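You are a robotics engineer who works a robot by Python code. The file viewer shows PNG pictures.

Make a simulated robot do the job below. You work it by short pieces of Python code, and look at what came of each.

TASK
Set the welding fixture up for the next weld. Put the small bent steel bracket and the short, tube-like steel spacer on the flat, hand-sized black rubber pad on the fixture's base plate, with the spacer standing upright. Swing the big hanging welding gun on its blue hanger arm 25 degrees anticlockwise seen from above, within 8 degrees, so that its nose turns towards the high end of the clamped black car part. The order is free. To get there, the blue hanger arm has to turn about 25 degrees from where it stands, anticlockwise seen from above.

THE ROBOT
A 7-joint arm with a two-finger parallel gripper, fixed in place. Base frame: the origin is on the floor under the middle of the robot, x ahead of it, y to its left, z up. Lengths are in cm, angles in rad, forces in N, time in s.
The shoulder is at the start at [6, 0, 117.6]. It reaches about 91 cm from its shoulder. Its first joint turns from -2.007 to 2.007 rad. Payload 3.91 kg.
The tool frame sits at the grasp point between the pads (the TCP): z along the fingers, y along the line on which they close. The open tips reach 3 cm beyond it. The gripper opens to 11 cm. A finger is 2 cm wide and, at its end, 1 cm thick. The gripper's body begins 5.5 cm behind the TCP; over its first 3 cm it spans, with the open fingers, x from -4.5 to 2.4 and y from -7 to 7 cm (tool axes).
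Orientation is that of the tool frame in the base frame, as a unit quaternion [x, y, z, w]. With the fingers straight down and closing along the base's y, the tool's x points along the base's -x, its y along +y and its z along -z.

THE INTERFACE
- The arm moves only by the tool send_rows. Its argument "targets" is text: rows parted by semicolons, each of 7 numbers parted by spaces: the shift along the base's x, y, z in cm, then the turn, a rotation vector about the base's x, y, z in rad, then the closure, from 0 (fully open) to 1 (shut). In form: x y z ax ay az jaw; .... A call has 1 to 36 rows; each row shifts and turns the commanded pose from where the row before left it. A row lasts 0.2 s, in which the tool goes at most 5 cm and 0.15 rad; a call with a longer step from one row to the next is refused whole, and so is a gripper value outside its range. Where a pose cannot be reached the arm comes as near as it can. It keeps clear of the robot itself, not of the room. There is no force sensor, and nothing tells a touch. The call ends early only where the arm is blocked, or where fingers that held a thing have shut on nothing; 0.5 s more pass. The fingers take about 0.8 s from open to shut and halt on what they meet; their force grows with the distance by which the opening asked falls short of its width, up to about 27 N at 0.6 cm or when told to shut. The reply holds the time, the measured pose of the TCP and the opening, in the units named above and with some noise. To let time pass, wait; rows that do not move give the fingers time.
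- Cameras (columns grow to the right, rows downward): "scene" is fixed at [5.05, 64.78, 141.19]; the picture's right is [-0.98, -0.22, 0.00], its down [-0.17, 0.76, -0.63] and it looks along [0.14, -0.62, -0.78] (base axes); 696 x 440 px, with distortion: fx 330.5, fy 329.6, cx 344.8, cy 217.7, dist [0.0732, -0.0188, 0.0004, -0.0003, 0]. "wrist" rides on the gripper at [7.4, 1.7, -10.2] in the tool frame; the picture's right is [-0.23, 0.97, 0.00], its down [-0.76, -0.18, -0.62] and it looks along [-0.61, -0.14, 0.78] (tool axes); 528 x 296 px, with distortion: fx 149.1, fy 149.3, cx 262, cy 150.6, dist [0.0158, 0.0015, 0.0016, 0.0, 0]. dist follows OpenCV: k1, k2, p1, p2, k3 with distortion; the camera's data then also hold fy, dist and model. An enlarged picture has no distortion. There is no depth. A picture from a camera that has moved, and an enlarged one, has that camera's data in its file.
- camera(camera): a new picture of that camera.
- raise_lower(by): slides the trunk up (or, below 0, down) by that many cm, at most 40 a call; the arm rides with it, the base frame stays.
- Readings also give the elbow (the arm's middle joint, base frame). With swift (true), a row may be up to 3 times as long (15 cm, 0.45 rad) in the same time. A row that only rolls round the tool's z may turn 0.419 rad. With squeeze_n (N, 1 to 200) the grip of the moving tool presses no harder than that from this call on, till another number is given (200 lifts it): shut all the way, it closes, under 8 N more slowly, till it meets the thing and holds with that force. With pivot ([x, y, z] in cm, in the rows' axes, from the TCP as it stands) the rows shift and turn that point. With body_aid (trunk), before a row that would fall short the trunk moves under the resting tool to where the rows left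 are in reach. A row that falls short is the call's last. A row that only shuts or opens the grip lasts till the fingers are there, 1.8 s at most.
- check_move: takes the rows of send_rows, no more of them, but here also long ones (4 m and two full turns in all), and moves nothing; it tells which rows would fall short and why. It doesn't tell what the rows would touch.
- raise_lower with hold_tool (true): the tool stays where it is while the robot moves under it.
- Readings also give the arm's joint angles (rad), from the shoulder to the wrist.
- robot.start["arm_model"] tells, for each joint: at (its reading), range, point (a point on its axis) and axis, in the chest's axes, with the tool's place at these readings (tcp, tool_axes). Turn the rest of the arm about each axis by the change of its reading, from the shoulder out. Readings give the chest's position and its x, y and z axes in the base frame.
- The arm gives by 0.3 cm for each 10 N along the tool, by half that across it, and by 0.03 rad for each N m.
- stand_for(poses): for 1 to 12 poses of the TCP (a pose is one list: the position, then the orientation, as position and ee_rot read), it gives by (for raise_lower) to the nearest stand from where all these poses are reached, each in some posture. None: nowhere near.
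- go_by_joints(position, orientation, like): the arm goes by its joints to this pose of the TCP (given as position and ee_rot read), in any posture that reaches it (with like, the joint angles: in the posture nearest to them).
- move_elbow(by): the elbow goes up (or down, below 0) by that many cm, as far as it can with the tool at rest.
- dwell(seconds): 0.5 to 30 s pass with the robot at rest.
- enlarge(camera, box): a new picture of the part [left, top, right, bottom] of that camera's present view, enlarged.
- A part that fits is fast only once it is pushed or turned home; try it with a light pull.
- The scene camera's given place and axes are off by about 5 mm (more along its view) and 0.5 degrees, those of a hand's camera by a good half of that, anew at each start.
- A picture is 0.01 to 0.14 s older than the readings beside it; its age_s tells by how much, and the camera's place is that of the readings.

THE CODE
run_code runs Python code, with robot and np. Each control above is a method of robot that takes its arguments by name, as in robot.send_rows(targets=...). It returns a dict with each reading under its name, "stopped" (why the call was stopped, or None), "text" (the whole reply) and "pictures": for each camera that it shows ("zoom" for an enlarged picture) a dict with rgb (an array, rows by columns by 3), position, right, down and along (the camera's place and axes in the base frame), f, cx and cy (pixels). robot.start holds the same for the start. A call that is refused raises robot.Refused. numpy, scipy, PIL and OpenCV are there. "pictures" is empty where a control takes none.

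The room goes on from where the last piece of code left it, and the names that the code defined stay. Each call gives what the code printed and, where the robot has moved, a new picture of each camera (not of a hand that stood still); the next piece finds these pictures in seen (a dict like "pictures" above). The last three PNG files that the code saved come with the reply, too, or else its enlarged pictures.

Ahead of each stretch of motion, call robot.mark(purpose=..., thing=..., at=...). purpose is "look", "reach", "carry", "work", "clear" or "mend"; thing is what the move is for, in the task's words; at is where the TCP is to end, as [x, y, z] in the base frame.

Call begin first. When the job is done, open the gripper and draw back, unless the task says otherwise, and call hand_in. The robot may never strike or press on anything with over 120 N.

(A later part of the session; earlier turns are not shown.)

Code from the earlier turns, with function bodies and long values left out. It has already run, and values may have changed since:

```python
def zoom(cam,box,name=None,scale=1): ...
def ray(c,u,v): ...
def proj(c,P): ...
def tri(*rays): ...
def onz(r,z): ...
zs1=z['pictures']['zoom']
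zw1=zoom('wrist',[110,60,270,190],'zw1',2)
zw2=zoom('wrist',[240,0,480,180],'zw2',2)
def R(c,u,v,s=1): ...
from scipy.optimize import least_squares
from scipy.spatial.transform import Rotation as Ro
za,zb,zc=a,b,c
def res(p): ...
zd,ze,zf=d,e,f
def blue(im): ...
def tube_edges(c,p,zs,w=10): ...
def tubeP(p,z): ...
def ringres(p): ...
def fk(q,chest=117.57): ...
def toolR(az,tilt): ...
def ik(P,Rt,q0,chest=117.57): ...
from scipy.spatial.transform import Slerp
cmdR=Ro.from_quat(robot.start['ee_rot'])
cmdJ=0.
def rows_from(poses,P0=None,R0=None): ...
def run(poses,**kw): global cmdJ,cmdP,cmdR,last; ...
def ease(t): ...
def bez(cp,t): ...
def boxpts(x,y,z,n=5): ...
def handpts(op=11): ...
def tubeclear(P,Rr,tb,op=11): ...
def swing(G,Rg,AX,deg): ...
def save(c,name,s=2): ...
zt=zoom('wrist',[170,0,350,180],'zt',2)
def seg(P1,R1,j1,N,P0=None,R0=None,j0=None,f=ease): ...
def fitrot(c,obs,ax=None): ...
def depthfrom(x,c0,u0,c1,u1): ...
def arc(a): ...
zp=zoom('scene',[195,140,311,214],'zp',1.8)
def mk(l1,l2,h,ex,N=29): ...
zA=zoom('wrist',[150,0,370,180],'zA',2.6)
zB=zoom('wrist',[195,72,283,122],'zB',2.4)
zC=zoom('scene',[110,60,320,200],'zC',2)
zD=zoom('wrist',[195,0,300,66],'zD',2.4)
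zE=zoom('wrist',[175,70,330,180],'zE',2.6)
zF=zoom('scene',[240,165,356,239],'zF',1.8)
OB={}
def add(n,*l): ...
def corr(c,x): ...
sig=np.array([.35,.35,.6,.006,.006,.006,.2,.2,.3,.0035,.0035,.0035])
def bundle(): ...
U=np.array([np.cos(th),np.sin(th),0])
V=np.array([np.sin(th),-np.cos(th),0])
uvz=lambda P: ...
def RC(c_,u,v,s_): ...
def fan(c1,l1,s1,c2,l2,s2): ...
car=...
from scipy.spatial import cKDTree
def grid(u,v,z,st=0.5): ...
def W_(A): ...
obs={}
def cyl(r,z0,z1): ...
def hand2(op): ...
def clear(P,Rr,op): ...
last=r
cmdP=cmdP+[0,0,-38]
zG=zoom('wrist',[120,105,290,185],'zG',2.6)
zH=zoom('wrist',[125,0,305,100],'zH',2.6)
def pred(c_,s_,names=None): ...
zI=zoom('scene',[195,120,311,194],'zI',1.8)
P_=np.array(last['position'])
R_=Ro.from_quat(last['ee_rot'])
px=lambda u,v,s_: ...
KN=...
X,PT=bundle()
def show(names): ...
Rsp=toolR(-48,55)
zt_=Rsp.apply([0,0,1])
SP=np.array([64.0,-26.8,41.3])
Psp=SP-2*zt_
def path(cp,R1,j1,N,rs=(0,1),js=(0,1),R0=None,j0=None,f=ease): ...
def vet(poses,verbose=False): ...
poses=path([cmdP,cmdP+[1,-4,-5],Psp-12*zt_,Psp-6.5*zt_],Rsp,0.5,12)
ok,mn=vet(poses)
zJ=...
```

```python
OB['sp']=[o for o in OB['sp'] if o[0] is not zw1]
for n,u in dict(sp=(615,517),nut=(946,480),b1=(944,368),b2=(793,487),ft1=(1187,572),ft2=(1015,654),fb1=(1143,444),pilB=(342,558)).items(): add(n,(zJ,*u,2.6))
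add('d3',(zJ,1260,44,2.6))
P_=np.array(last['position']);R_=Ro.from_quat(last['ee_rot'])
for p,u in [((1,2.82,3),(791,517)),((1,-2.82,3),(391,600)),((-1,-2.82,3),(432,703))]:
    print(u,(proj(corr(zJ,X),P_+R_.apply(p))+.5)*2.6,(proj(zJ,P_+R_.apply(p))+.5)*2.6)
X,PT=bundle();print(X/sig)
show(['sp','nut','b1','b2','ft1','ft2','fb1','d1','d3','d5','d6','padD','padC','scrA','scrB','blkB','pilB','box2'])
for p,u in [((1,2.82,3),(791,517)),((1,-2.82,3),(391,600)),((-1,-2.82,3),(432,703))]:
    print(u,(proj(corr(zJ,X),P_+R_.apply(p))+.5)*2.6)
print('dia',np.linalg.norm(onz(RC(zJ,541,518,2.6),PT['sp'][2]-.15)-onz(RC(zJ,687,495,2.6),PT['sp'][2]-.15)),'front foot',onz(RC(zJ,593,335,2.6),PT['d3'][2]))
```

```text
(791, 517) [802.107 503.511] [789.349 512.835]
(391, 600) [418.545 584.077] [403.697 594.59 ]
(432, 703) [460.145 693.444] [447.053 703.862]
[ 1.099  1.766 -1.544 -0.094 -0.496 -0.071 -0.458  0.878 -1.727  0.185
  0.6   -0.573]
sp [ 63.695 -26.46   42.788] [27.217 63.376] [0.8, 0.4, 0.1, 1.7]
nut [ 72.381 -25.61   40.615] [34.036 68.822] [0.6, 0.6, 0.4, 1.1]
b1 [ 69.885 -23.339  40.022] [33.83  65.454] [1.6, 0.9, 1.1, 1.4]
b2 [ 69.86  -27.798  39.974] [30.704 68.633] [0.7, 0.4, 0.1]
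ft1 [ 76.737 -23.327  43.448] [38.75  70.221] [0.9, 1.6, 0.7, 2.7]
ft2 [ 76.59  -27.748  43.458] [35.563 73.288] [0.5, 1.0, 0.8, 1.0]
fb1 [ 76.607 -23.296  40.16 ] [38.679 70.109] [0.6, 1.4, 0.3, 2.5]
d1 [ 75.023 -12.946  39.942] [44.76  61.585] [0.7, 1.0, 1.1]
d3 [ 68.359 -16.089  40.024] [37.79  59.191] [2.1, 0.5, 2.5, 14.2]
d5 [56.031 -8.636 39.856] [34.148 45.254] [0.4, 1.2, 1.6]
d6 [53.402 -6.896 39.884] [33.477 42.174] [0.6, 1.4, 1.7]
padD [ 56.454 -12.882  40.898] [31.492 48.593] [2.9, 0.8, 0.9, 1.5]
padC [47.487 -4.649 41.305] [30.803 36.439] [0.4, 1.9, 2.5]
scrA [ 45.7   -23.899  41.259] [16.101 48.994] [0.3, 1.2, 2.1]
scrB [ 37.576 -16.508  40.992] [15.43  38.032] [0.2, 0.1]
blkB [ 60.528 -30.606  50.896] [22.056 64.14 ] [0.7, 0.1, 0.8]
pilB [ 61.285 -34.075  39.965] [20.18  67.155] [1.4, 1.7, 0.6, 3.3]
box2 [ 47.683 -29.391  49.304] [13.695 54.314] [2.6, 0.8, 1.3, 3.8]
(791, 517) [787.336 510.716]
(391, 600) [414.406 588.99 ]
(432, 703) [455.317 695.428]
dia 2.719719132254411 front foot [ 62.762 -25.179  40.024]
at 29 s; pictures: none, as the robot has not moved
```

```python
OB['d3']=[o for o in OB['d3'] if o[0] is not zJ]
zt['cam']='w'
views={0:(zw1,zw2,zf,zc),1:(zA,zB,zD,zE),2:(zG,zH),3:(zJ,)}
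for k,l in views.items():
    for c_ in l: c_['view']=k
# nominal camera in the tool frame
Mt=R_.inv().as_matrix()@np.stack([zJ['right'],zJ['down'],zJ['along']],1);pt=R_.inv().apply(zJ['position']-P_);print(pt,Mt.T)
def tcam(c_):
    d={k:v for k,v in c_.items() if k!='view'};d['position']=np.array([7.4,1.7,-10.2]);d['right'],d['down'],d['along']=Mt.T;return d
FT=[(zJ,2.6,(1,1),5.64,(791,517)),(zJ,2.6,(1,-1),5.64,(391,600)),(zJ,2.6,(-1,-1),5.64,(432,703)),(zG,2.6,(1,-1),7.85,(814,251)),(zG,2.6,(-1,-1),7.85,(870,376)),(zE,2.6,(1,1),7.85,(1030,292)),(zt,2,(1,-1),11,(352,432)),(zt,2,(-1,-1),11,(378,478)),(zt,2,(1,1),11,(724,354)),(zt,2,(-1,1),11,(723,412))]
def corr(c,x):
    y=x[:6] if c['cam']=='s' else x[6:12].copy()
    if 'view' in c and len(x)>=14+6*c['view']+6: y=y+x[14+6*c['view']:20+6*c['view']]
    M=np.stack([c['right'],c['down'],c['along']],1);M2=M@Ro.from_rotvec(y[3:]).as_matrix()
    d=dict(c);d['position']=c['position']+M@y[:3];d['right'],d['down'],d['along']=M2.T;return d
def bundle():
    sg_=np.r_[sig,0.15,0.1,np.tile([.07,.07,.07,.002,.002,.002],len(views))]
    def go(x):
        cache={}
        def cc(c_):
            if id(c_) not in cache: cache[id(c_)]=corr(c_,x)
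            return cache[id(c_)]
        P={n:tri(*[ray(cc(c_),*u) for c_,u in l])[0] for n,l in OB.items()}
        return P,[(proj(cc(c_),P[n])-u)/0.8 for n,l in OB.items() for c_,u in l]+[(proj(cc(c_),Pk)-u)/sg for c_,u,Pk,sg in KN]+[(proj(corr(tcam(c_),x),[a[0]*(1+x[13]),a[1]*(op/2+x[12]),3])-px(*u,s_))/1.5 for c_,s_,a,op,u in FT]
    o=least_squares(lambda y:np.concatenate([y]+go(y*sg_)[1]),np.zeros(len(sg_)),loss='soft_l1',f_scale=2,max_nfev=15);x=o.x*sg_;print(o.x[:14]);return x,go(x)[0]
X,PT=bundle()
show(['sp','nut','b1','b2','ft1','ft2','fb1','d1','d3','d5','d6','padD','padC','scrA','scrB','blkB','pilB','box2'])
print(X[14+18:])
```

```text
[  7.578   1.674 -10.364] [[-0.227  0.974  0.001]
 [-0.761 -0.177 -0.624]
 [-0.607 -0.143  0.782]]
[-0.341  0.635  0.158 -0.612 -0.209  0.031  0.193 -0.441 -0.419 -0.234
 -0.161 -0.265  0.607 -0.481]
sp [ 63.511 -26.162  42.885] [27.293 63.034] [0.6, 0.5, 1.0, 0.4]
nut [ 72.098 -25.399  40.69 ] [33.981 68.473] [0.2, 0.1, 0.1, 0.3]
b1 [ 69.612 -23.132  40.155] [33.779 65.115] [1.0, 0.6, 0.7, 0.4]
b2 [ 69.58  -27.491  40.107] [30.717 68.217] [0.6, 0.4, 0.2]
ft1 [ 76.48  -23.218  43.384] [38.643 69.964] [0.4, 0.4, 0.5, 0.5]
ft2 [ 76.317 -27.573  43.406] [35.49  72.973] [0.4, 0.1, 0.4, 0.6]
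fb1 [ 76.32  -23.167  40.182] [38.563 69.816] [0.1, 0.3, 0.1, 0.2]
d1 [ 74.771 -12.868  39.993] [44.633 61.353] [0.4, 0.3, 0.3]
d3 [ 68.151 -15.848  40.02 ] [37.809 58.875] [0.2, 0.2, 0.2]
d5 [55.958 -8.555 39.984] [34.153 45.145] [0.6, 0.2, 0.4]
d6 [53.365 -6.832 40.005] [33.495 42.102] [0.5, 0.3, 0.1]
padD [ 56.348 -12.724  41.281] [31.526 48.406] [0.7, 0.2, 0.3, 0.5]
padC [47.525 -4.601 41.404] [30.863 36.432] [0.4, 0.3, 0.7]
scrA [ 45.704 -23.597  41.41 ] [16.314 48.781] [0.1, 0.3, 0.5]
scrB [ 37.63  -16.207  41.255] [15.678 37.853] [0.2, 0.1]
blkB [ 60.344 -30.261  50.919] [22.165 63.764] [0.5, 0.1, 0.5]
pilB [ 61.182 -33.745  40.002] [20.336 66.846] [0.7, 0.4, 0.8, 0.3]
box2 [ 47.643 -28.953  49.62 ] [13.97  53.972] [0.7, 0.7, 0.5, 1.9]
[ 0.017  0.009  0.043 -0.     0.     0.   ]
at 29 s; pictures: none, as the robot has not moved
```

```python
import io,contextlib
with contextlib.redirect_stdout(io.StringIO()):
    e1=fan(zF,[(245,428),(350,376),(450,326),(548,278)],1.8,zD,[(765,665),(352,398)],2.4)
    e2=fan(zF,[(400,632),(500,578),(600,524),(700,471)],1.8,zD,[(936,303),(541,0),(480,-47)],2.4)
A_=np.array([uvz(p) for p in e1+e2]);print(A_)
padfit=np.linalg.lstsq(np.c_[A_[:,:2],np.ones(8)],A_[:,2],rcond=None)[0];print(padfit)
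trees={k:cKDTree(W_(v+[0.1,-0.9,0.5])) for k,v in obs.items()}
BIAS=np.array([0.15,0,0])
SP=np.array([*PT['sp'][:2],41.85]);Psp=SP-2*zt_+BIAS
poses=seg(Psp,Rsp,0.55,6)
ok,mn=vet(poses)
if ok and mn['pillar']>1.2:
    robot.mark(purpose='reach',thing='short tube-like steel spacer',at=[float(v) for v in Psp])
    run(poses+[(Psp,Rsp,1.0)],squeeze_n=15)
    zK=zoom('wrist',[190,85,350,185],'zK',2.4);zK['cam']='w'
```

```text
[[31.179 48.402 41.419]
 [26.79  48.64  41.531]
 [22.535 48.859 41.682]
 [18.273 49.09  41.766]
 [30.269 36.445 41.458]
 [26.215 36.647 41.661]
 [22.133 36.838 41.897]
 [17.881 37.054 42.041]]
[-0.038 -0.012 43.123]
{'car': 6.9, 'block': 3.5, 'pillar': 2.2, 'ear': 11.0, 'hose': 10.1, 'clamp': 12.9, 'box': 7.1, 'zmin': 40.46, 'camz': 45.5} [np.float64(1.3616951647619346), np.float64(1.6064700823479085e-16)] [ 0.148  1.269 -0.265  1.561  0.586 -0.206  0.069] every row is in reach
clock: 32.1
position: [62.71, -25.29, 43.53]
ee_rot: [0.388, 0.871, -0.122, 0.275]
opening: 2.55
joint angles: [0.152, 1.265, -0.262, 1.569, 0.579, -0.211, 0.072]
elbow: [43.72, -6.92, 87.79]
joints allow a turn about the tool's z of: [4.538, -5.585]
trunk travel left (down, up): [-38.1, 60.9]
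chest position: [-0.0, -0.08, 79.65]
chest axes: [[1.0, 0.0019, -0.0002], [-0.0019, 1.0, -0.0001], [0.0002, 0.0001, 1.0]]
stopped None cmd [ 62.894 -25.31   43.488] err [-0.184  0.02   0.042] [ 0.    -0.001 -0.   ]
at 32 s; pictures: scene, wrist, zK.png
```

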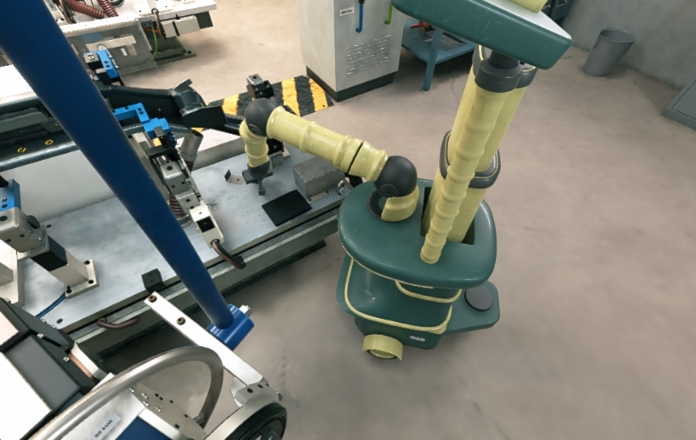

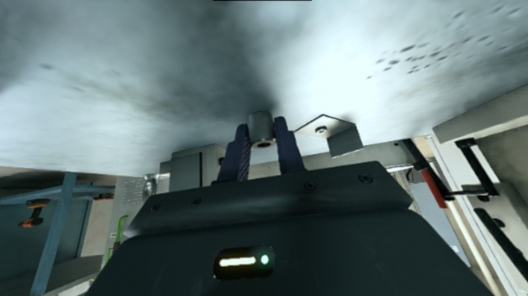

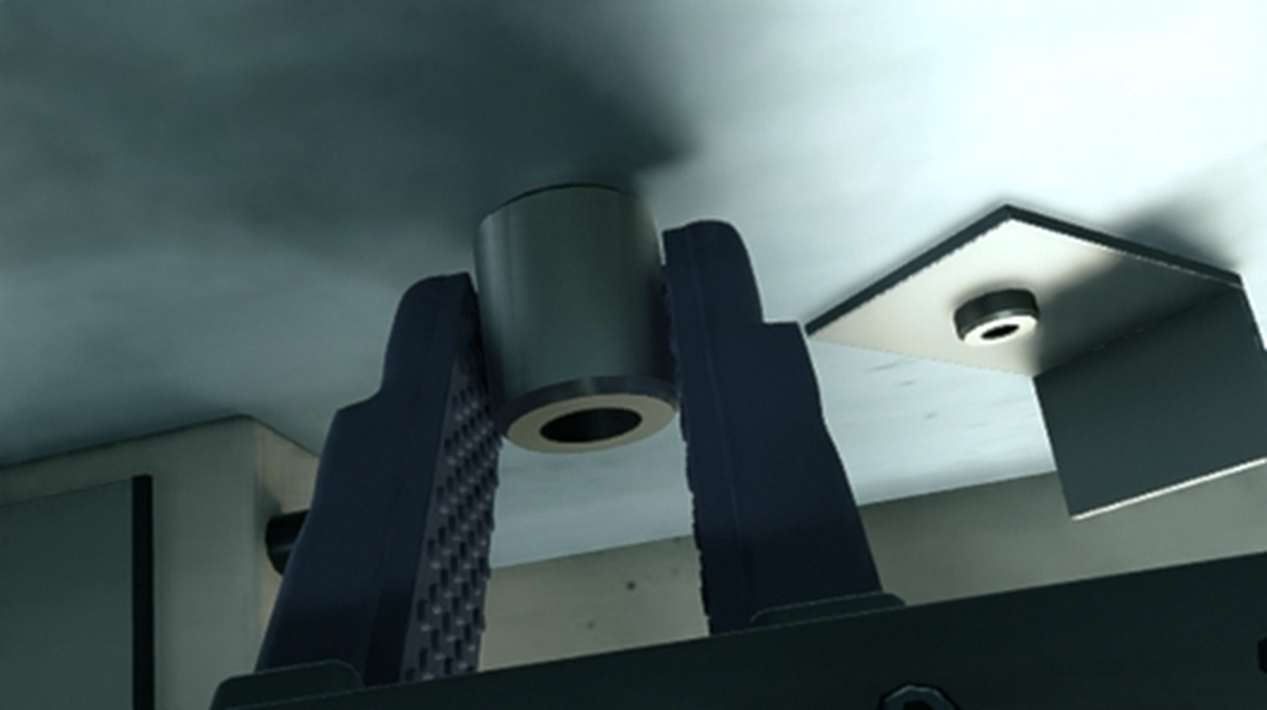

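```python
Pg_sp,Rg_sp=cmdP.copy(),cmdR
foot_t=Rsp.inv().apply(np.array([*PT['sp'][:2],40.0])-(cmdP-BIAS))
def padpt(u,v): return u*U+v*V+np.array([0,0,padfit@[u,v,1]])
T1=padpt(21.6,44.8);R1=toolR(-56,55);P1=T1-R1.apply(foot_t)+BIAS;print(T1,P1)
poses=path([cmdP,cmdP+[-0.3,0.6,6],P1+[2,1,5.5],P1+[0,0,3.5],P1+[0,0,1.2],P1],R1,1.0,16,rs=(0.1,0.7))
ok,mn=vet(poses);print(np.array([uvz(P+Rr.apply(foot_t)) for P,Rr,j in poses]))
if ok and min(mn.values())>2:
    robot.mark(purpose='carry',thing='short tube-like steel spacer',at=[float(v) for v in P1])
    run(poses)
    zL=zoom('wrist',[190,85,350,185],'zL',2.4);zL['cam']='w'
    zM=zoom('scene',[240,165,356,239],'zM',1.8);zM['cam']='s'
```

```text
[ 46.718 -17.059  41.764] [ 46.227 -16.108  45.253]
{'car': 6.8, 'block': 3.5, 'pillar': 3.4, 'ear': 11.4, 'hose': 10.1, 'clamp': 12.8, 'box': 2.9, 'zmin': 40.79, 'camz': 45.8} [np.float64(3.295483326764101), np.float64(0.02172823815597685)] [ 0.095  1.121 -0.101  2.218  0.573 -0.702  0.321] every row is in reach
[[27.407 63.083 40.331]
 [27.377 62.726 41.203]
 [27.2   61.697 42.377]
 [26.792 59.77  43.592]
 [26.134 57.047 44.614]
 [25.286 53.925 45.282]
 [24.36  50.915 45.528]
 [23.484 48.439 45.371]
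 [22.761 46.698 44.903]
 [22.244 45.666 44.252]
 [21.932 45.162 43.552]
 [21.78  44.969 42.913]
 [21.723 44.915 42.4  ]
 [21.709 44.905 42.041]
 [21.708 44.905 41.833]
 [21.708 44.905 41.764]]
clock: 35.3
position: [46.18, -16.1, 45.38]
ee_rot: [0.447, 0.842, -0.143, 0.267]
opening: 2.55
joint angles: [0.094, 1.119, -0.103, 2.224, 0.572, -0.705, 0.321]
elbow: [42.31, -3.73, 93.05]
joints allow a turn about the tool's z of: [4.014, -4.538]
trunk travel left (down, up): [-38.1, 60.9]
chest position: [0.07, 0.03, 79.61]
chest axes: [[1.0, -0.0002, -0.0001], [0.0002, 1.0, 0.0], [0.0001, 0.0, 1.0]]
stopped None cmd [ 46.227 -16.108  45.253] err [-0.047  0.008  0.127] [-0.005 -0.001  0.001]
at 35 s; pictures: scene, wrist, zL.png, zM.png
```

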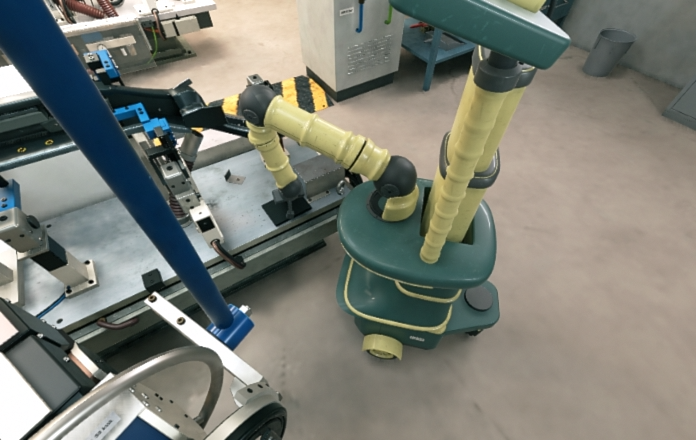

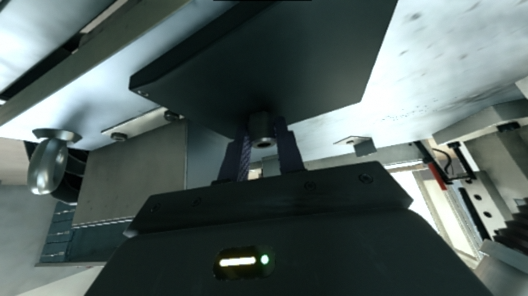

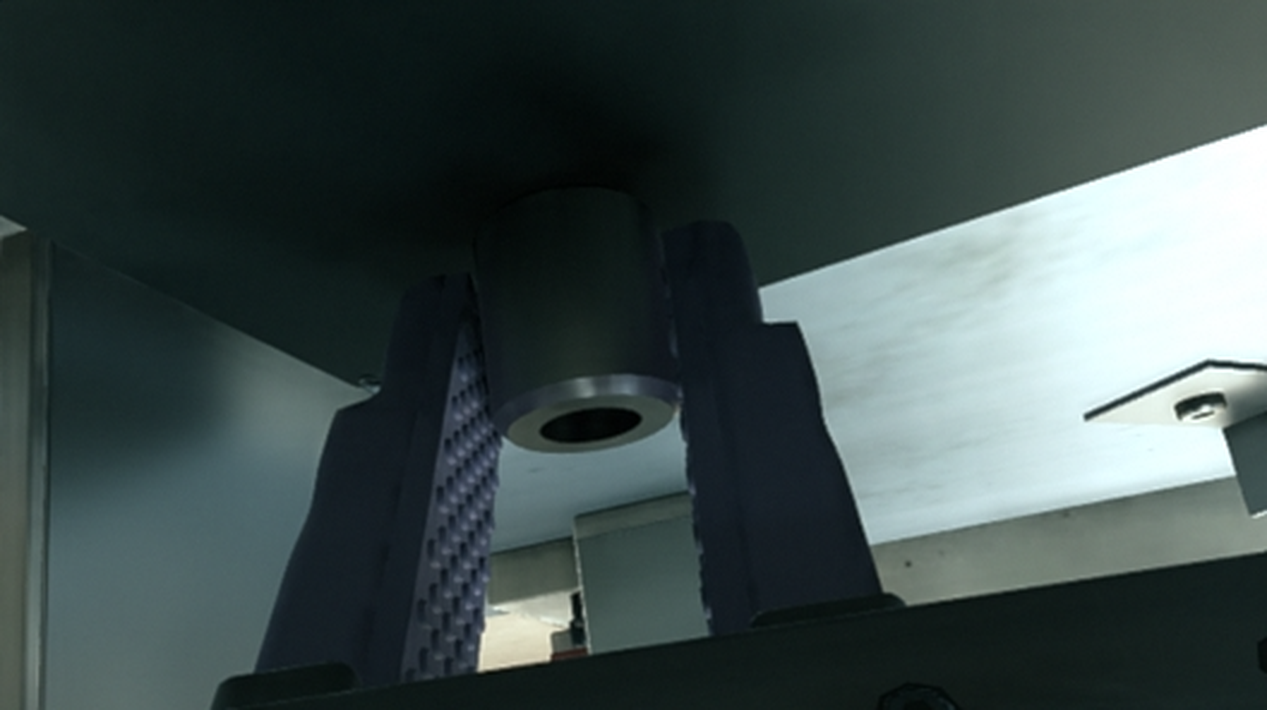

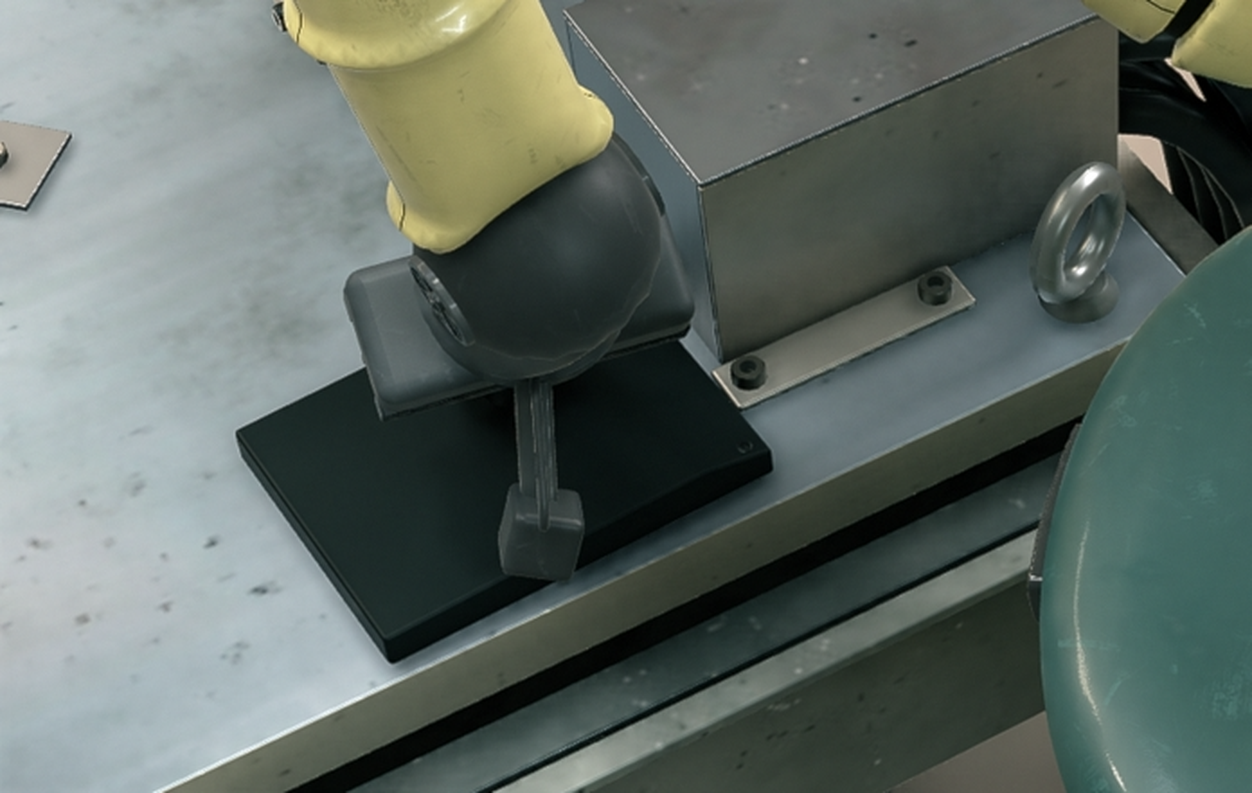

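```python
robot.mark(purpose='clear',thing='short tube-like steel spacer',at=[float(v) for v in cmdP])
run([(cmdP,cmdR,0.56)])
zL2=zoom('wrist',[190,85,350,185],'zL2',2.4);zL2['cam']='w'
with contextlib.redirect_stdout(io.StringIO()):
    car2=fan(zC,[(640,426),(700,445),(750,459),(800,472),(850,484),(900,495),(940,505),(980,512)],2,zE,[(740,455),(590,345),(500,275),(400,192),(310,150),(230,112)],2.6)
print(np.array([uvz(a)-uvz(b) for a,b in zip(car2,car)]))
FL=np.array([76.33,-25.38,42.0])
for az in(-6,-9,-12):
    for tl in(42,45,48):
        Rr=toolR(az,tl);P=FL-Rr.apply([0,0,1.8]);print(az,tl,clear(P,Rr,7),ik(P,Rr,np.array([.3,.9,-.1,1.2,-0.5,-0.3,0]),79.6)[0])
```

```text
clock: 36.8
position: [46.18, -16.35, 45.3]
ee_rot: [0.447, 0.842, -0.142, 0.266]
opening: 4.86
joint angles: [0.096, 1.121, -0.105, 2.22, 0.571, -0.703, 0.319]
elbow: [42.73, -3.91, 93.29]
joints allow a turn about the tool's z of: [4.014, -4.538]
trunk travel left (down, up): [-38.1, 60.9]
chest position: [0.05, 0.02, 79.6]
chest axes: [[1.0, 0.0006, -0.0002], [-0.0006, 1.0, 0.0001], [0.0002, -0.0001, 1.0]]
stopped None cmd [ 46.227 -16.108  45.253] err [-0.047 -0.242  0.047] [-0.002  0.     0.001]
[[-0.095 -0.715  0.124]
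 [-0.01  -0.825  0.239]
 [ 0.014 -0.866  0.268]
 [-0.034 -0.865  0.237]
 [-0.007 -0.914  0.277]
 [ 0.023 -0.96   0.318]
 [ 0.102 -1.     0.366]
 [ 0.081 -1.054  0.396]]
-6 42 {'car': 3.3, 'block': 2.8, 'pillar': 3.3, 'ear': 13.8, 'hose': 5.1, 'clamp': 8.3, 'box': 11.2, 'zmin': 40.45, 'camz': 42.1} [ 0.516  1.443  0.198  1.145 -0.6   -0.257  0.177]
-6 45 {'car': 2.5, 'block': 2.9, 'pillar': 3.5, 'ear': 12.9, 'hose': 4.8, 'clamp': 8.2, 'box': 12.2, 'zmin': 40.44, 'camz': 42.9} [ 0.541  1.445  0.263  1.118 -0.589 -0.154  0.114]
-6 48 {'car': 1.6, 'block': 3.0, 'pillar': 3.7, 'ear': 11.9, 'hose': 4.5, 'clamp': 8.1, 'box': 12.4, 'zmin': 40.44, 'camz': 43.7} [ 0.556  1.45   0.312  1.085 -0.544 -0.055  0.034]
-9 42 {'car': 3.9, 'block': 3.6, 'pillar': 3.5, 'ear': 13.6, 'hose': 4.7, 'clamp': 8.0, 'box': 11.6, 'zmin': 40.45, 'camz': 42.1} [ 0.465  1.432  0.125  1.159 -0.484 -0.28   0.18 ]
-9 45 {'car': 3.0, 'block': 3.6, 'pillar': 3.7, 'ear': 12.7, 'hose': 4.4, 'clamp': 7.9, 'box': 12.5, 'zmin': 40.44, 'camz': 42.9} [ 0.484  1.431  0.173  1.131 -0.495 -0.185  0.152]
-9 48 {'car': 2.2, 'block': 3.6, 'pillar': 3.9, 'ear': 11.8, 'hose': 4.1, 'clamp': 7.9, 'box': 13.0, 'zmin': 40.44, 'camz': 43.7} [ 0.501  1.433  0.22   1.098 -0.482 -0.087  0.102]
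-12 42 {'car': 4.4, 'block': 3.9, 'pillar': 3.8, 'ear': 13.4, 'hose': 4.3, 'clamp': 7.7, 'box': 12.1, 'zmin': 40.45, 'camz': 42.1} [ 0.416  1.426  0.059  1.169 -0.376 -0.295  0.184]
-12 45 {'car': 3.6, 'block': 3.8, 'pillar': 4.0, 'ear': 12.5, 'hose': 4.1, 'clamp': 7.7, 'box': 13.0, 'zmin': 40.44, 'camz': 42.9} [ 0.431  1.422  0.095  1.141 -0.399 -0.204  0.178]
-12 48 {'car': 2.7, 'block': 3.9, 'pillar': 4.2, 'ear': 11.6, 'hose': 3.8, 'clamp': 7.6, 'box': 13.6, 'zmin': 40.44, 'camz': 43.7} [ 0.448  1.423  0.137  1.108 -0.408 -0.109  0.153]
at 37 s; pictures: scene, wrist, zL2.png
```

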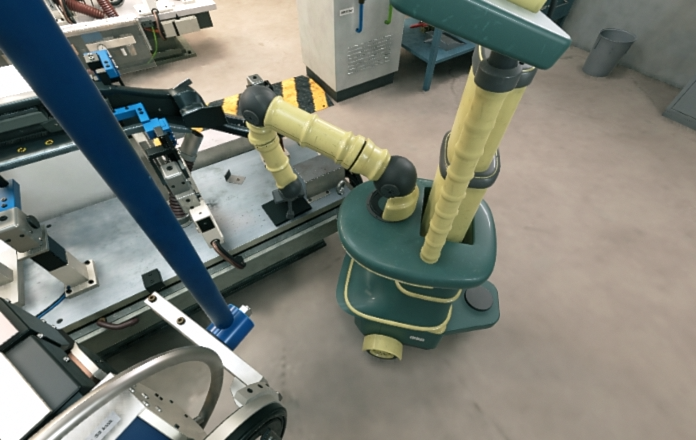

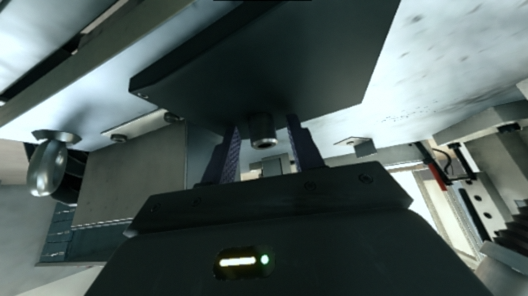

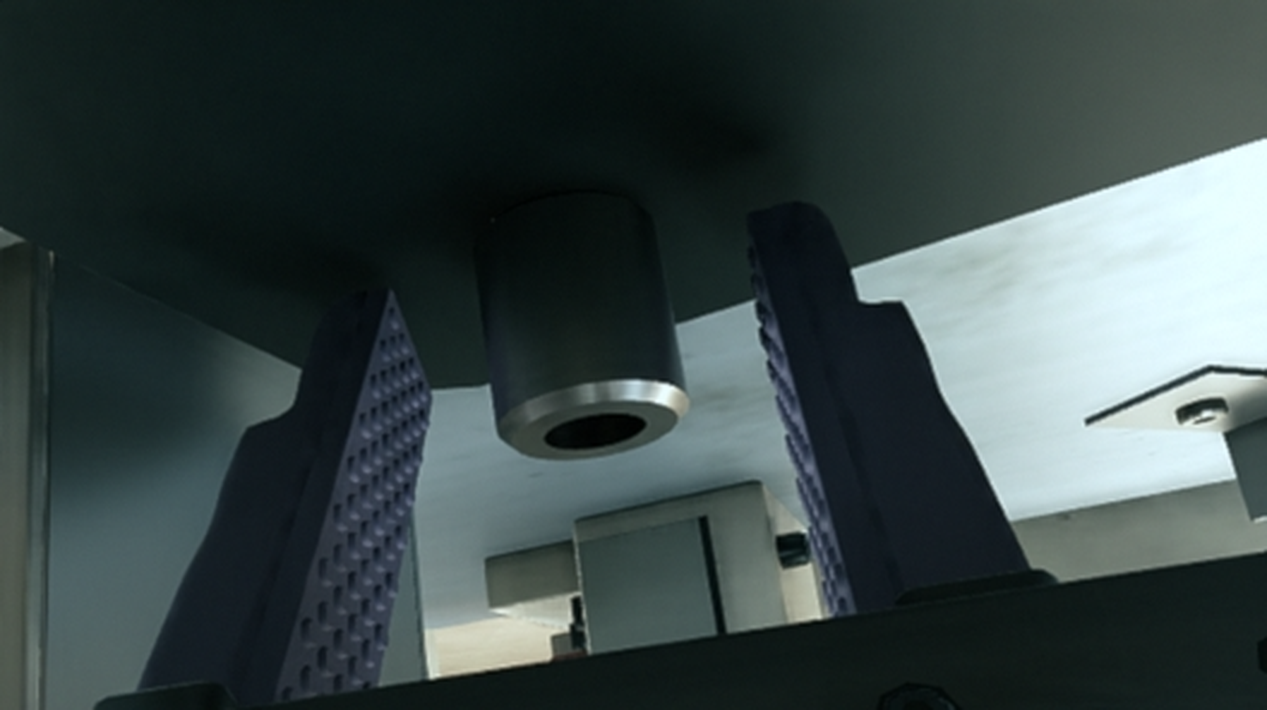

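```python
SPc=T1+[0.1,-0.05,0]
trees['spacer']=cKDTree(np.vstack([cyl(1.35,0,3),cyl(0.7,2.9,3)])+SPc);trees['pad']=cKDTree(np.array([padpt(u,v) for u in np.arange(16,31.6,.5) for v in np.arange(36.5,49,.5)]))
Rb=toolR(-10,45);Pb=FL-Rb.apply([0,0,1.8])+BIAS;Ppb=Pb+[-4.5,1.6,3.2]
poses=path([cmdP,cmdP+[-1.2,1.8,8],cmdP+[4,3,9],Ppb+[-7,5,3],Ppb],Rb,0.33,18,rs=(0.2,0.85),js=(0.25,0.7))
ok,mn=vet(poses,True)
```

```text
[ 46.187 -16.044  45.535] {'car': 21.5, 'block': 18.6, 'pillar': 18.5, 'ear': 24.9, 'hose': 23.2, 'clamp': 17.3, 'box': 3.2, 'spacer': 1.0, 'pad': 0.6, 'zmin': 42.5, 'camz': 47.5} [ 0.093  1.112 -0.102  2.225  0.575 -0.699  0.32 ]
[ 46.108 -15.866  46.301] {'car': 21.5, 'block': 18.5, 'pillar': 18.7, 'ear': 24.5, 'hose': 23.3, 'clamp': 17.3, 'box': 3.8, 'spacer': 1.0, 'pad': 1.4, 'zmin': 43.27, 'camz': 48.3} [ 0.087  1.091 -0.104  2.24   0.581 -0.693  0.316]
[ 46.085 -15.604  47.395] {'car': 21.4, 'block': 18.4, 'pillar': 19.0, 'ear': 23.9, 'hose': 23.3, 'clamp': 17.1, 'box': 4.1, 'spacer': 0.9, 'pad': 2.5, 'zmin': 44.36, 'camz': 49.4} [ 0.076  1.06  -0.109  2.258  0.592 -0.68   0.308]
[ 46.244 -15.302  48.634] {'car': 21.2, 'block': 18.3, 'pillar': 19.1, 'ear': 23.1, 'hose': 23.2, 'clamp': 16.8, 'box': 4.5, 'spacer': 1.1, 'pad': 3.7, 'zmin': 45.6, 'camz': 50.6} [ 0.062  1.024 -0.115  2.272  0.606 -0.66   0.295]
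[ 46.717 -15.024  49.835] {'car': 21.0, 'block': 18.1, 'pillar': 19.2, 'ear': 22.3, 'hose': 22.8, 'clamp': 16.5, 'box': 5.0, 'spacer': 2.1, 'pad': 4.9, 'zmin': 46.8, 'camz': 51.7} [ 0.054  0.992 -0.12   2.284  0.595 -0.652  0.277]
[ 47.62  -14.845  50.84 ] {'car': 20.4, 'block': 17.8, 'pillar': 18.9, 'ear': 21.4, 'hose': 22.0, 'clamp': 16.1, 'box': 5.8, 'spacer': 3.0, 'pad': 6.0, 'zmin': 47.8, 'camz': 52.6} [ 0.056  0.967 -0.122  2.287  0.554 -0.655  0.255]
[ 49.026 -14.846  51.53 ] {'car': 19.6, 'block': 16.5, 'pillar': 17.7, 'ear': 20.3, 'hose': 20.4, 'clamp': 15.8, 'box': 6.7, 'spacer': 3.7, 'pad': 6.7, 'zmin': 48.49, 'camz': 53.1} [ 0.069  0.953 -0.121  2.275  0.488 -0.662  0.228]
[ 50.949 -15.089  51.839] {'car': 18.0, 'block': 14.6, 'pillar': 15.8, 'ear': 19.0, 'hose': 18.4, 'clamp': 14.9, 'box': 7.3, 'spacer': 4.3, 'pad': 7.1, 'zmin': 48.8, 'camz': 53.1} [ 0.094  0.952 -0.116  2.243  0.402 -0.667  0.198]
[ 53.333 -15.611  51.759] {'car': 15.9, 'block': 12.3, 'pillar': 13.5, 'ear': 17.6, 'hose': 16.0, 'clamp': 13.8, 'box': 7.6, 'spacer': 5.8, 'pad': 7.3, 'zmin': 48.73, 'camz': 52.7} [ 0.131  0.966 -0.109  2.187  0.3   -0.665  0.166]
[ 56.056 -16.41   51.333] {'car': 13.6, 'block': 9.8, 'pillar': 11.0, 'ear': 16.2, 'hose': 13.3, 'clamp': 12.8, 'box': 8.1, 'spacer': 8.0, 'pad': 7.6, 'zmin': 48.33, 'camz': 52.0} [ 0.176  0.993 -0.096  2.109  0.187 -0.652  0.136]
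[ 58.946 -17.442  50.645] {'car': 11.1, 'block': 7.8, 'pillar': 8.9, 'ear': 15.0, 'hose': 10.8, 'clamp': 11.7, 'box': 8.6, 'spacer': 7.3, 'pad': 8.5, 'zmin': 47.68, 'camz': 51.0} [ 0.228  1.03  -0.078  2.012  0.069 -0.625  0.112]
[ 61.802 -18.627  49.803] {'car': 8.5, 'block': 6.6, 'pillar': 7.7, 'ear': 14.1, 'hose': 8.5, 'clamp': 10.4, 'box': 9.1, 'spacer': 5.6, 'pad': 8.3, 'zmin': 46.88, 'camz': 49.9} [ 0.283  1.075 -0.052  1.901 -0.048 -0.586  0.095]
[ 64.434 -19.864  48.921] {'car': 6.5, 'block': 4.8, 'pillar': 6.9, 'ear': 12.9, 'hose': 7.1, 'clamp': 9.3, 'box': 9.4, 'spacer': 5.2, 'pad': 7.2, 'zmin': 46.04, 'camz': 48.8} [ 0.336  1.123 -0.02   1.784 -0.156 -0.538  0.086]
[ 66.687 -21.046  48.098] {'car': 4.9, 'block': 3.8, 'pillar': 5.2, 'ear': 12.0, 'hose': 6.6, 'clamp': 8.5, 'box': 9.9, 'spacer': 6.0, 'pad': 6.4, 'zmin': 45.25, 'camz': 47.8} [ 0.383  1.17   0.016  1.673 -0.247 -0.484  0.086]
[ 68.462 -22.074  47.408] {'car': 3.8, 'block': 3.1, 'pillar': 4.1, 'ear': 11.4, 'hose': 6.2, 'clamp': 8.2, 'box': 10.1, 'spacer': 6.8, 'pad': 5.9, 'zmin': 44.58, 'camz': 47.1} [ 0.416  1.211  0.046  1.577 -0.306 -0.432  0.09 ]
[ 69.723 -22.871  46.896] {'car': 3.6, 'block': 2.5, 'pillar': 3.5, 'ear': 11.0, 'hose': 6.1, 'clamp': 8.4, 'box': 10.4, 'spacer': 7.4, 'pad': 6.2, 'zmin': 44.07, 'camz': 46.5} [ 0.431  1.242  0.063  1.504 -0.331 -0.388  0.097]
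[ 70.474 -23.38   46.581] {'car': 3.8, 'block': 2.1, 'pillar': 3.1, 'ear': 11.0, 'hose': 6.1, 'clamp': 8.6, 'box': 10.6, 'spacer': 7.9, 'pad': 6.5, 'zmin': 43.75, 'camz': 46.2} [ 0.441  1.262  0.075  1.458 -0.346 -0.36   0.101]
[ 70.727 -23.559  46.473] {'car': 3.9, 'block': 2.0, 'pillar': 3.0, 'ear': 10.9, 'hose': 6.1, 'clamp': 8.6, 'box': 10.6, 'spacer': 8.1, 'pad': 6.6, 'zmin': 43.64, 'camz': 46.1} [ 0.445  1.269  0.08   1.442 -0.352 -0.35   0.103]
{'car': 3.6, 'block': 2.0, 'pillar': 3.0, 'ear': 10.9, 'hose': 6.1, 'clamp': 8.2, 'box': 3.2, 'spacer': 0.9, 'pad': 0.6, 'zmin': 42.5, 'camz': 46.1} [np.float64(3.2050431857931714), np.float64(0.10494071482546352)] [ 0.445  1.269  0.08   1.442 -0.352 -0.35   0.103] every row is in reach
at 37 s; pictures: scene, wrist
```

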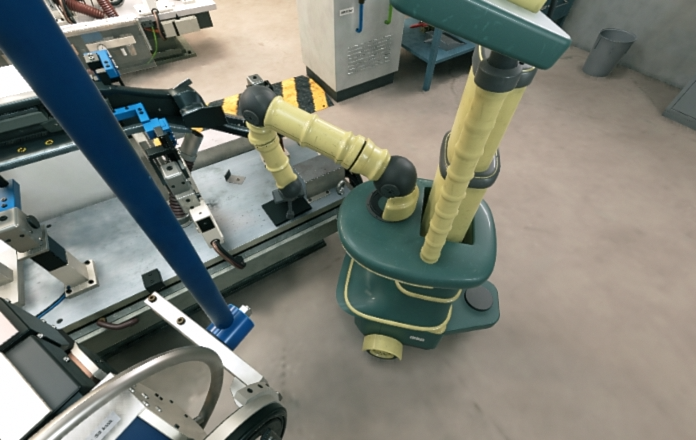

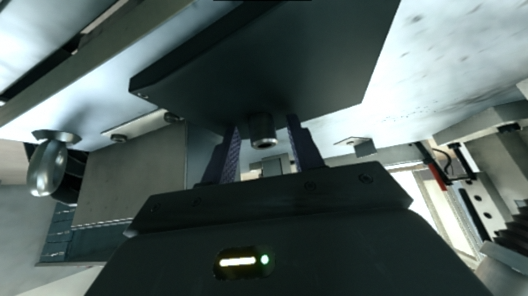

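```python
Ppb=Pb+[-4.3,2.6,2.8]
poses=path([cmdP,cmdP+[-1.2,1.8,8],cmdP+[3.5,3.5,9],Ppb+[-7,5.5,3],Ppb],Rb,0.33,18,rs=(0.2,0.85),js=(0.25,0.7))
ok,mn=vet(poses)
if ok and min(mn[k] for k in('car','block','pillar'))>2.5:
    robot.mark(purpose='reach',thing='small bent steel bracket',at=[float(v) for v in Pb])
    run(poses)
    W5=robot.camera(camera='wrist')['pictures']['wrist'];W5['cam']='w'
    save(W5,'w5',2.5);zN=zoom('wrist',[150,45,350,165],'zN',2.6);zN['cam']='w';pred(zN,2.6)
    zO=zoom('scene',[180,110,330,230],'zO',1.8);zO['cam']='s'
```

```text
{'car': 4.6, 'block': 3.0, 'pillar': 4.1, 'ear': 11.1, 'hose': 5.3, 'clamp': 7.2, 'box': 3.2, 'spacer': 0.9, 'pad': 0.6, 'zmin': 42.5, 'camz': 45.7} [np.float64(3.2398402626167906), np.float64(0.10494071482546352)] [ 0.418  1.275  0.066  1.444 -0.324 -0.361  0.1  ] every row is in reach
clock: 41.6
position: [70.83, -22.51, 46.05]
ee_rot: [0.08, 0.921, -0.035, 0.381]
opening: 7.16
joint angles: [0.414, 1.272, 0.061, 1.449, -0.319, -0.361, 0.099]
elbow: [41.3, -15.17, 87.47]
joints allow a turn about the tool's z of: [4.363, -4.712]
trunk travel left (down, up): [-38.1, 60.9]
chest position: [0.07, 0.03, 79.6]
chest axes: [[1.0, -0.0003, -0.0002], [0.0003, 1.0, 0.0], [0.0002, 0.0, 1.0]]
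stopped None cmd [ 70.927 -22.559  46.073] err [-0.097  0.049 -0.023] [-0.003  0.001 -0.   ]
nut [567. 369.]; b1 [613. 211.]; b2 [348. 308.]; ft1 [798. 549.]; ft2 [599. 597.]; fb1 [773. 391.];
at 42 s; pictures: scene, wrist, w5.png, zN.png, zO.png
```

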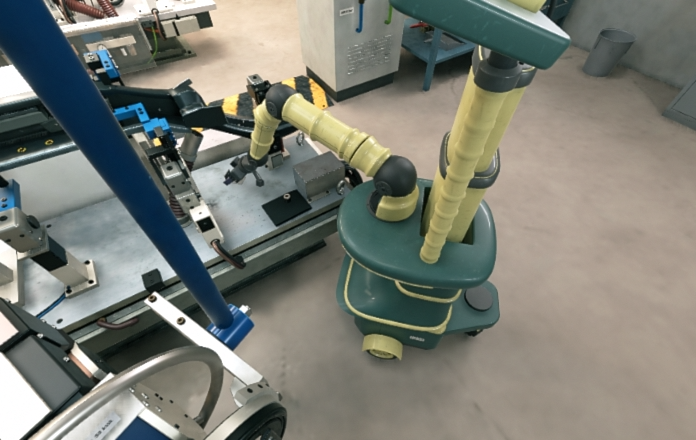

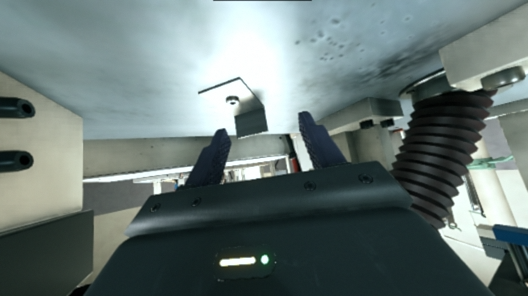

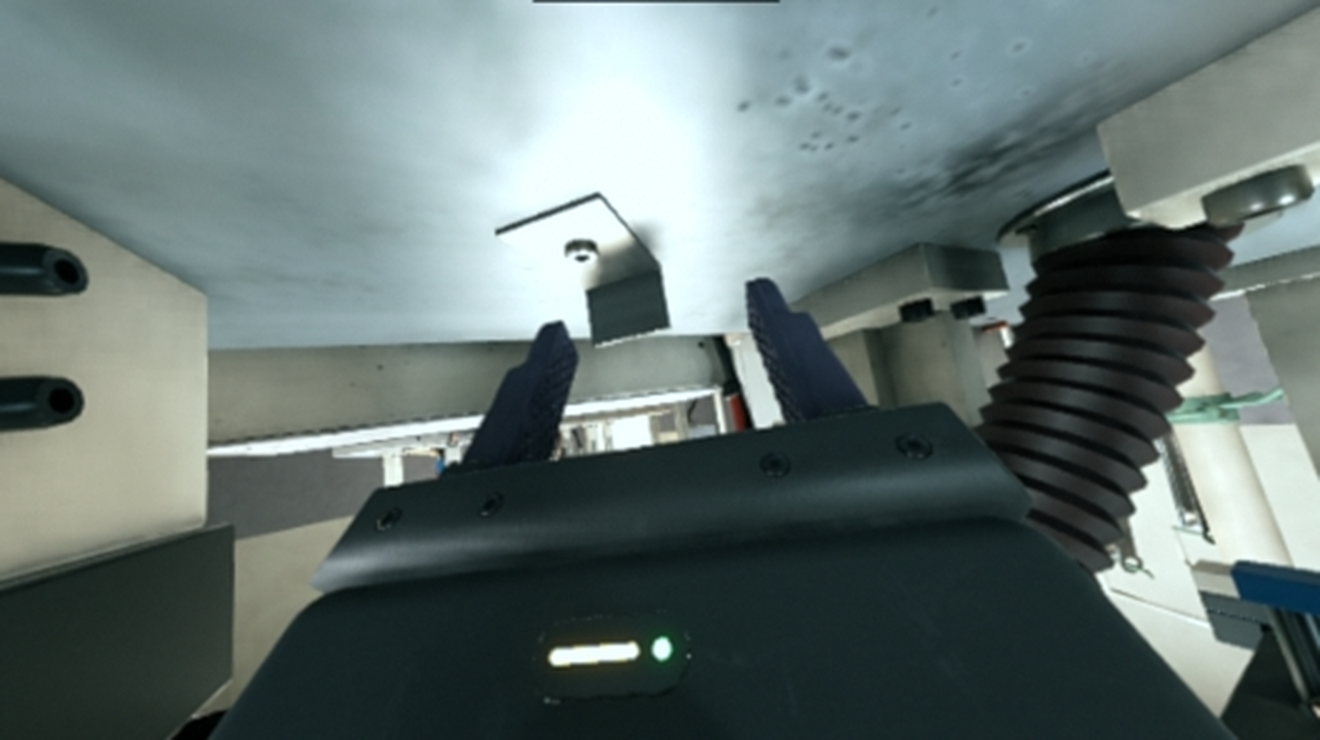

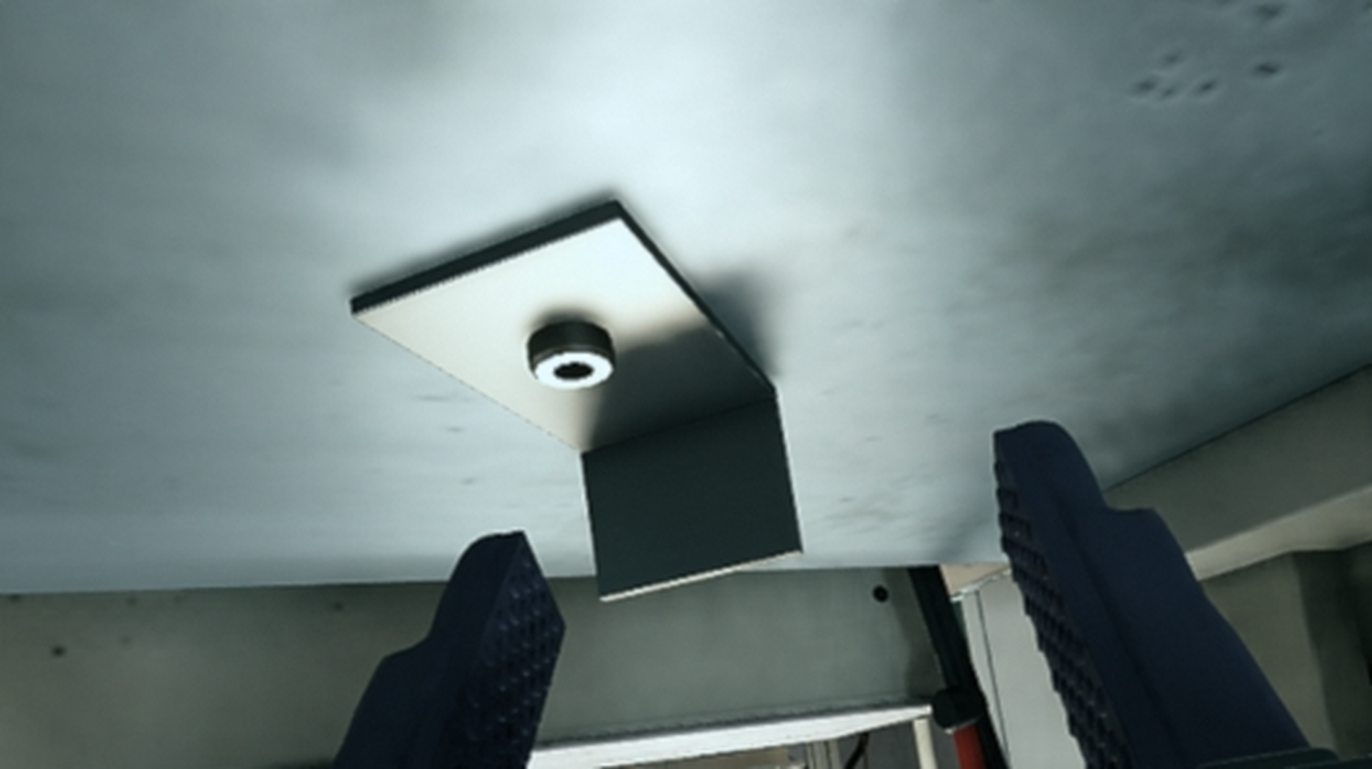

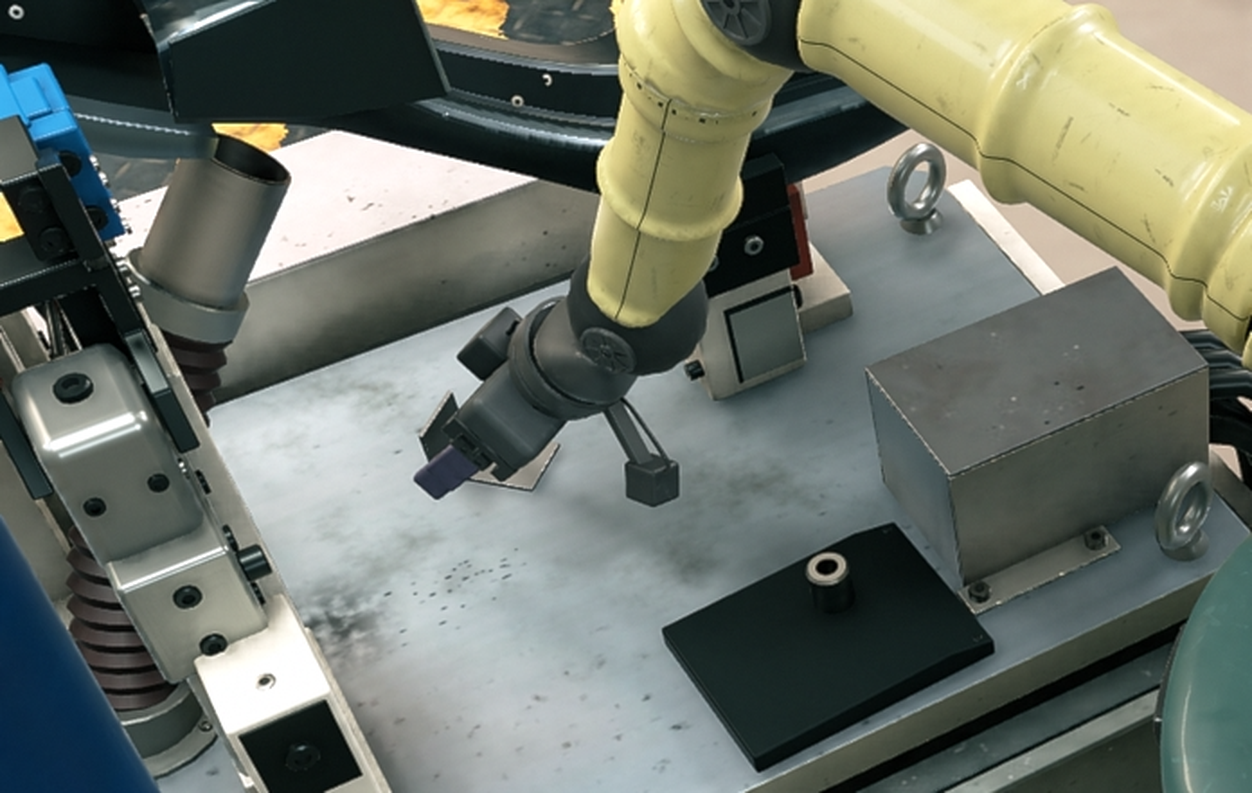

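```python
BR=np.vstack([grid((69.6,76.4),(-27.55,-23.15),(40,40.2),.2),grid((76.25,76.45),(-27.57,-23.2),(40,43.4),.2),cyl(.7,0,.7)+[72.1,-25.4,40]])
trees['bracket']=cKDTree(BR)
Pb=FL-Rb.apply([0,0,1.8])+[0.12,0.03,0]
poses=path([cmdP,cmdP+[1.3,-2.3,-0.4],Pb+[-1.3,0.1,1.2],Pb],Rb,0.33,7)
ok,mn=vet(poses)
if ok and mn['bracket']>0.9 and mn['block']>2:
    run(poses+[(Pb,Rb,1.0)],squeeze_n=18)
    zP=zoom('wrist',[160,45,360,175],'zP',2.6);zP['cam']='w';pred(zP,2.6)
    zQ=zoom('scene',[195,140,311,214],'zQ',1.8);zQ['cam']='s'
```

```text
{'car': 3.2, 'block': 2.1, 'pillar': 2.7, 'ear': 11.1, 'hose': 4.2, 'clamp': 7.8, 'box': 11.3, 'spacer': 8.1, 'pad': 6.2, 'bracket': 1.5, 'zmin': 40.44, 'camz': 42.9} [np.float64(1.2233000929952298), np.float64(1.2590794595551715e-16)] [ 0.474  1.431  0.165  1.129 -0.428 -0.183  0.111] every row is in reach
clock: 44.7
position: [75.11, -25.02, 43.37]
ee_rot: [0.081, 0.921, -0.035, 0.379]
opening: 4.26
joint angles: [0.466, 1.424, 0.152, 1.138, -0.419, -0.187, 0.113]
elbow: [41.06, -17.04, 81.67]
joints allow a turn about the tool's z of: [4.538, -5.061]
trunk travel left (down, up): [-38.1, 60.9]
chest position: [0.06, 0.03, 79.6]
chest axes: [[1.0, 0.0002, -0.0001], [-0.0002, 1.0, 0.0], [0.0001, 0.0, 1.0]]
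stopped None cmd [ 75.197 -25.129  43.273] err [-0.087  0.109  0.097] [-0.002  0.005 -0.002]
nut [557. 358.]; b1 [644. 119.]; b2 [242. 273.]; ft1 [844. 585.]; ft2 [586. 638.]; fb1 [809. 382.];
at 45 s; pictures: scene, wrist, zP.png, zQ.png
```

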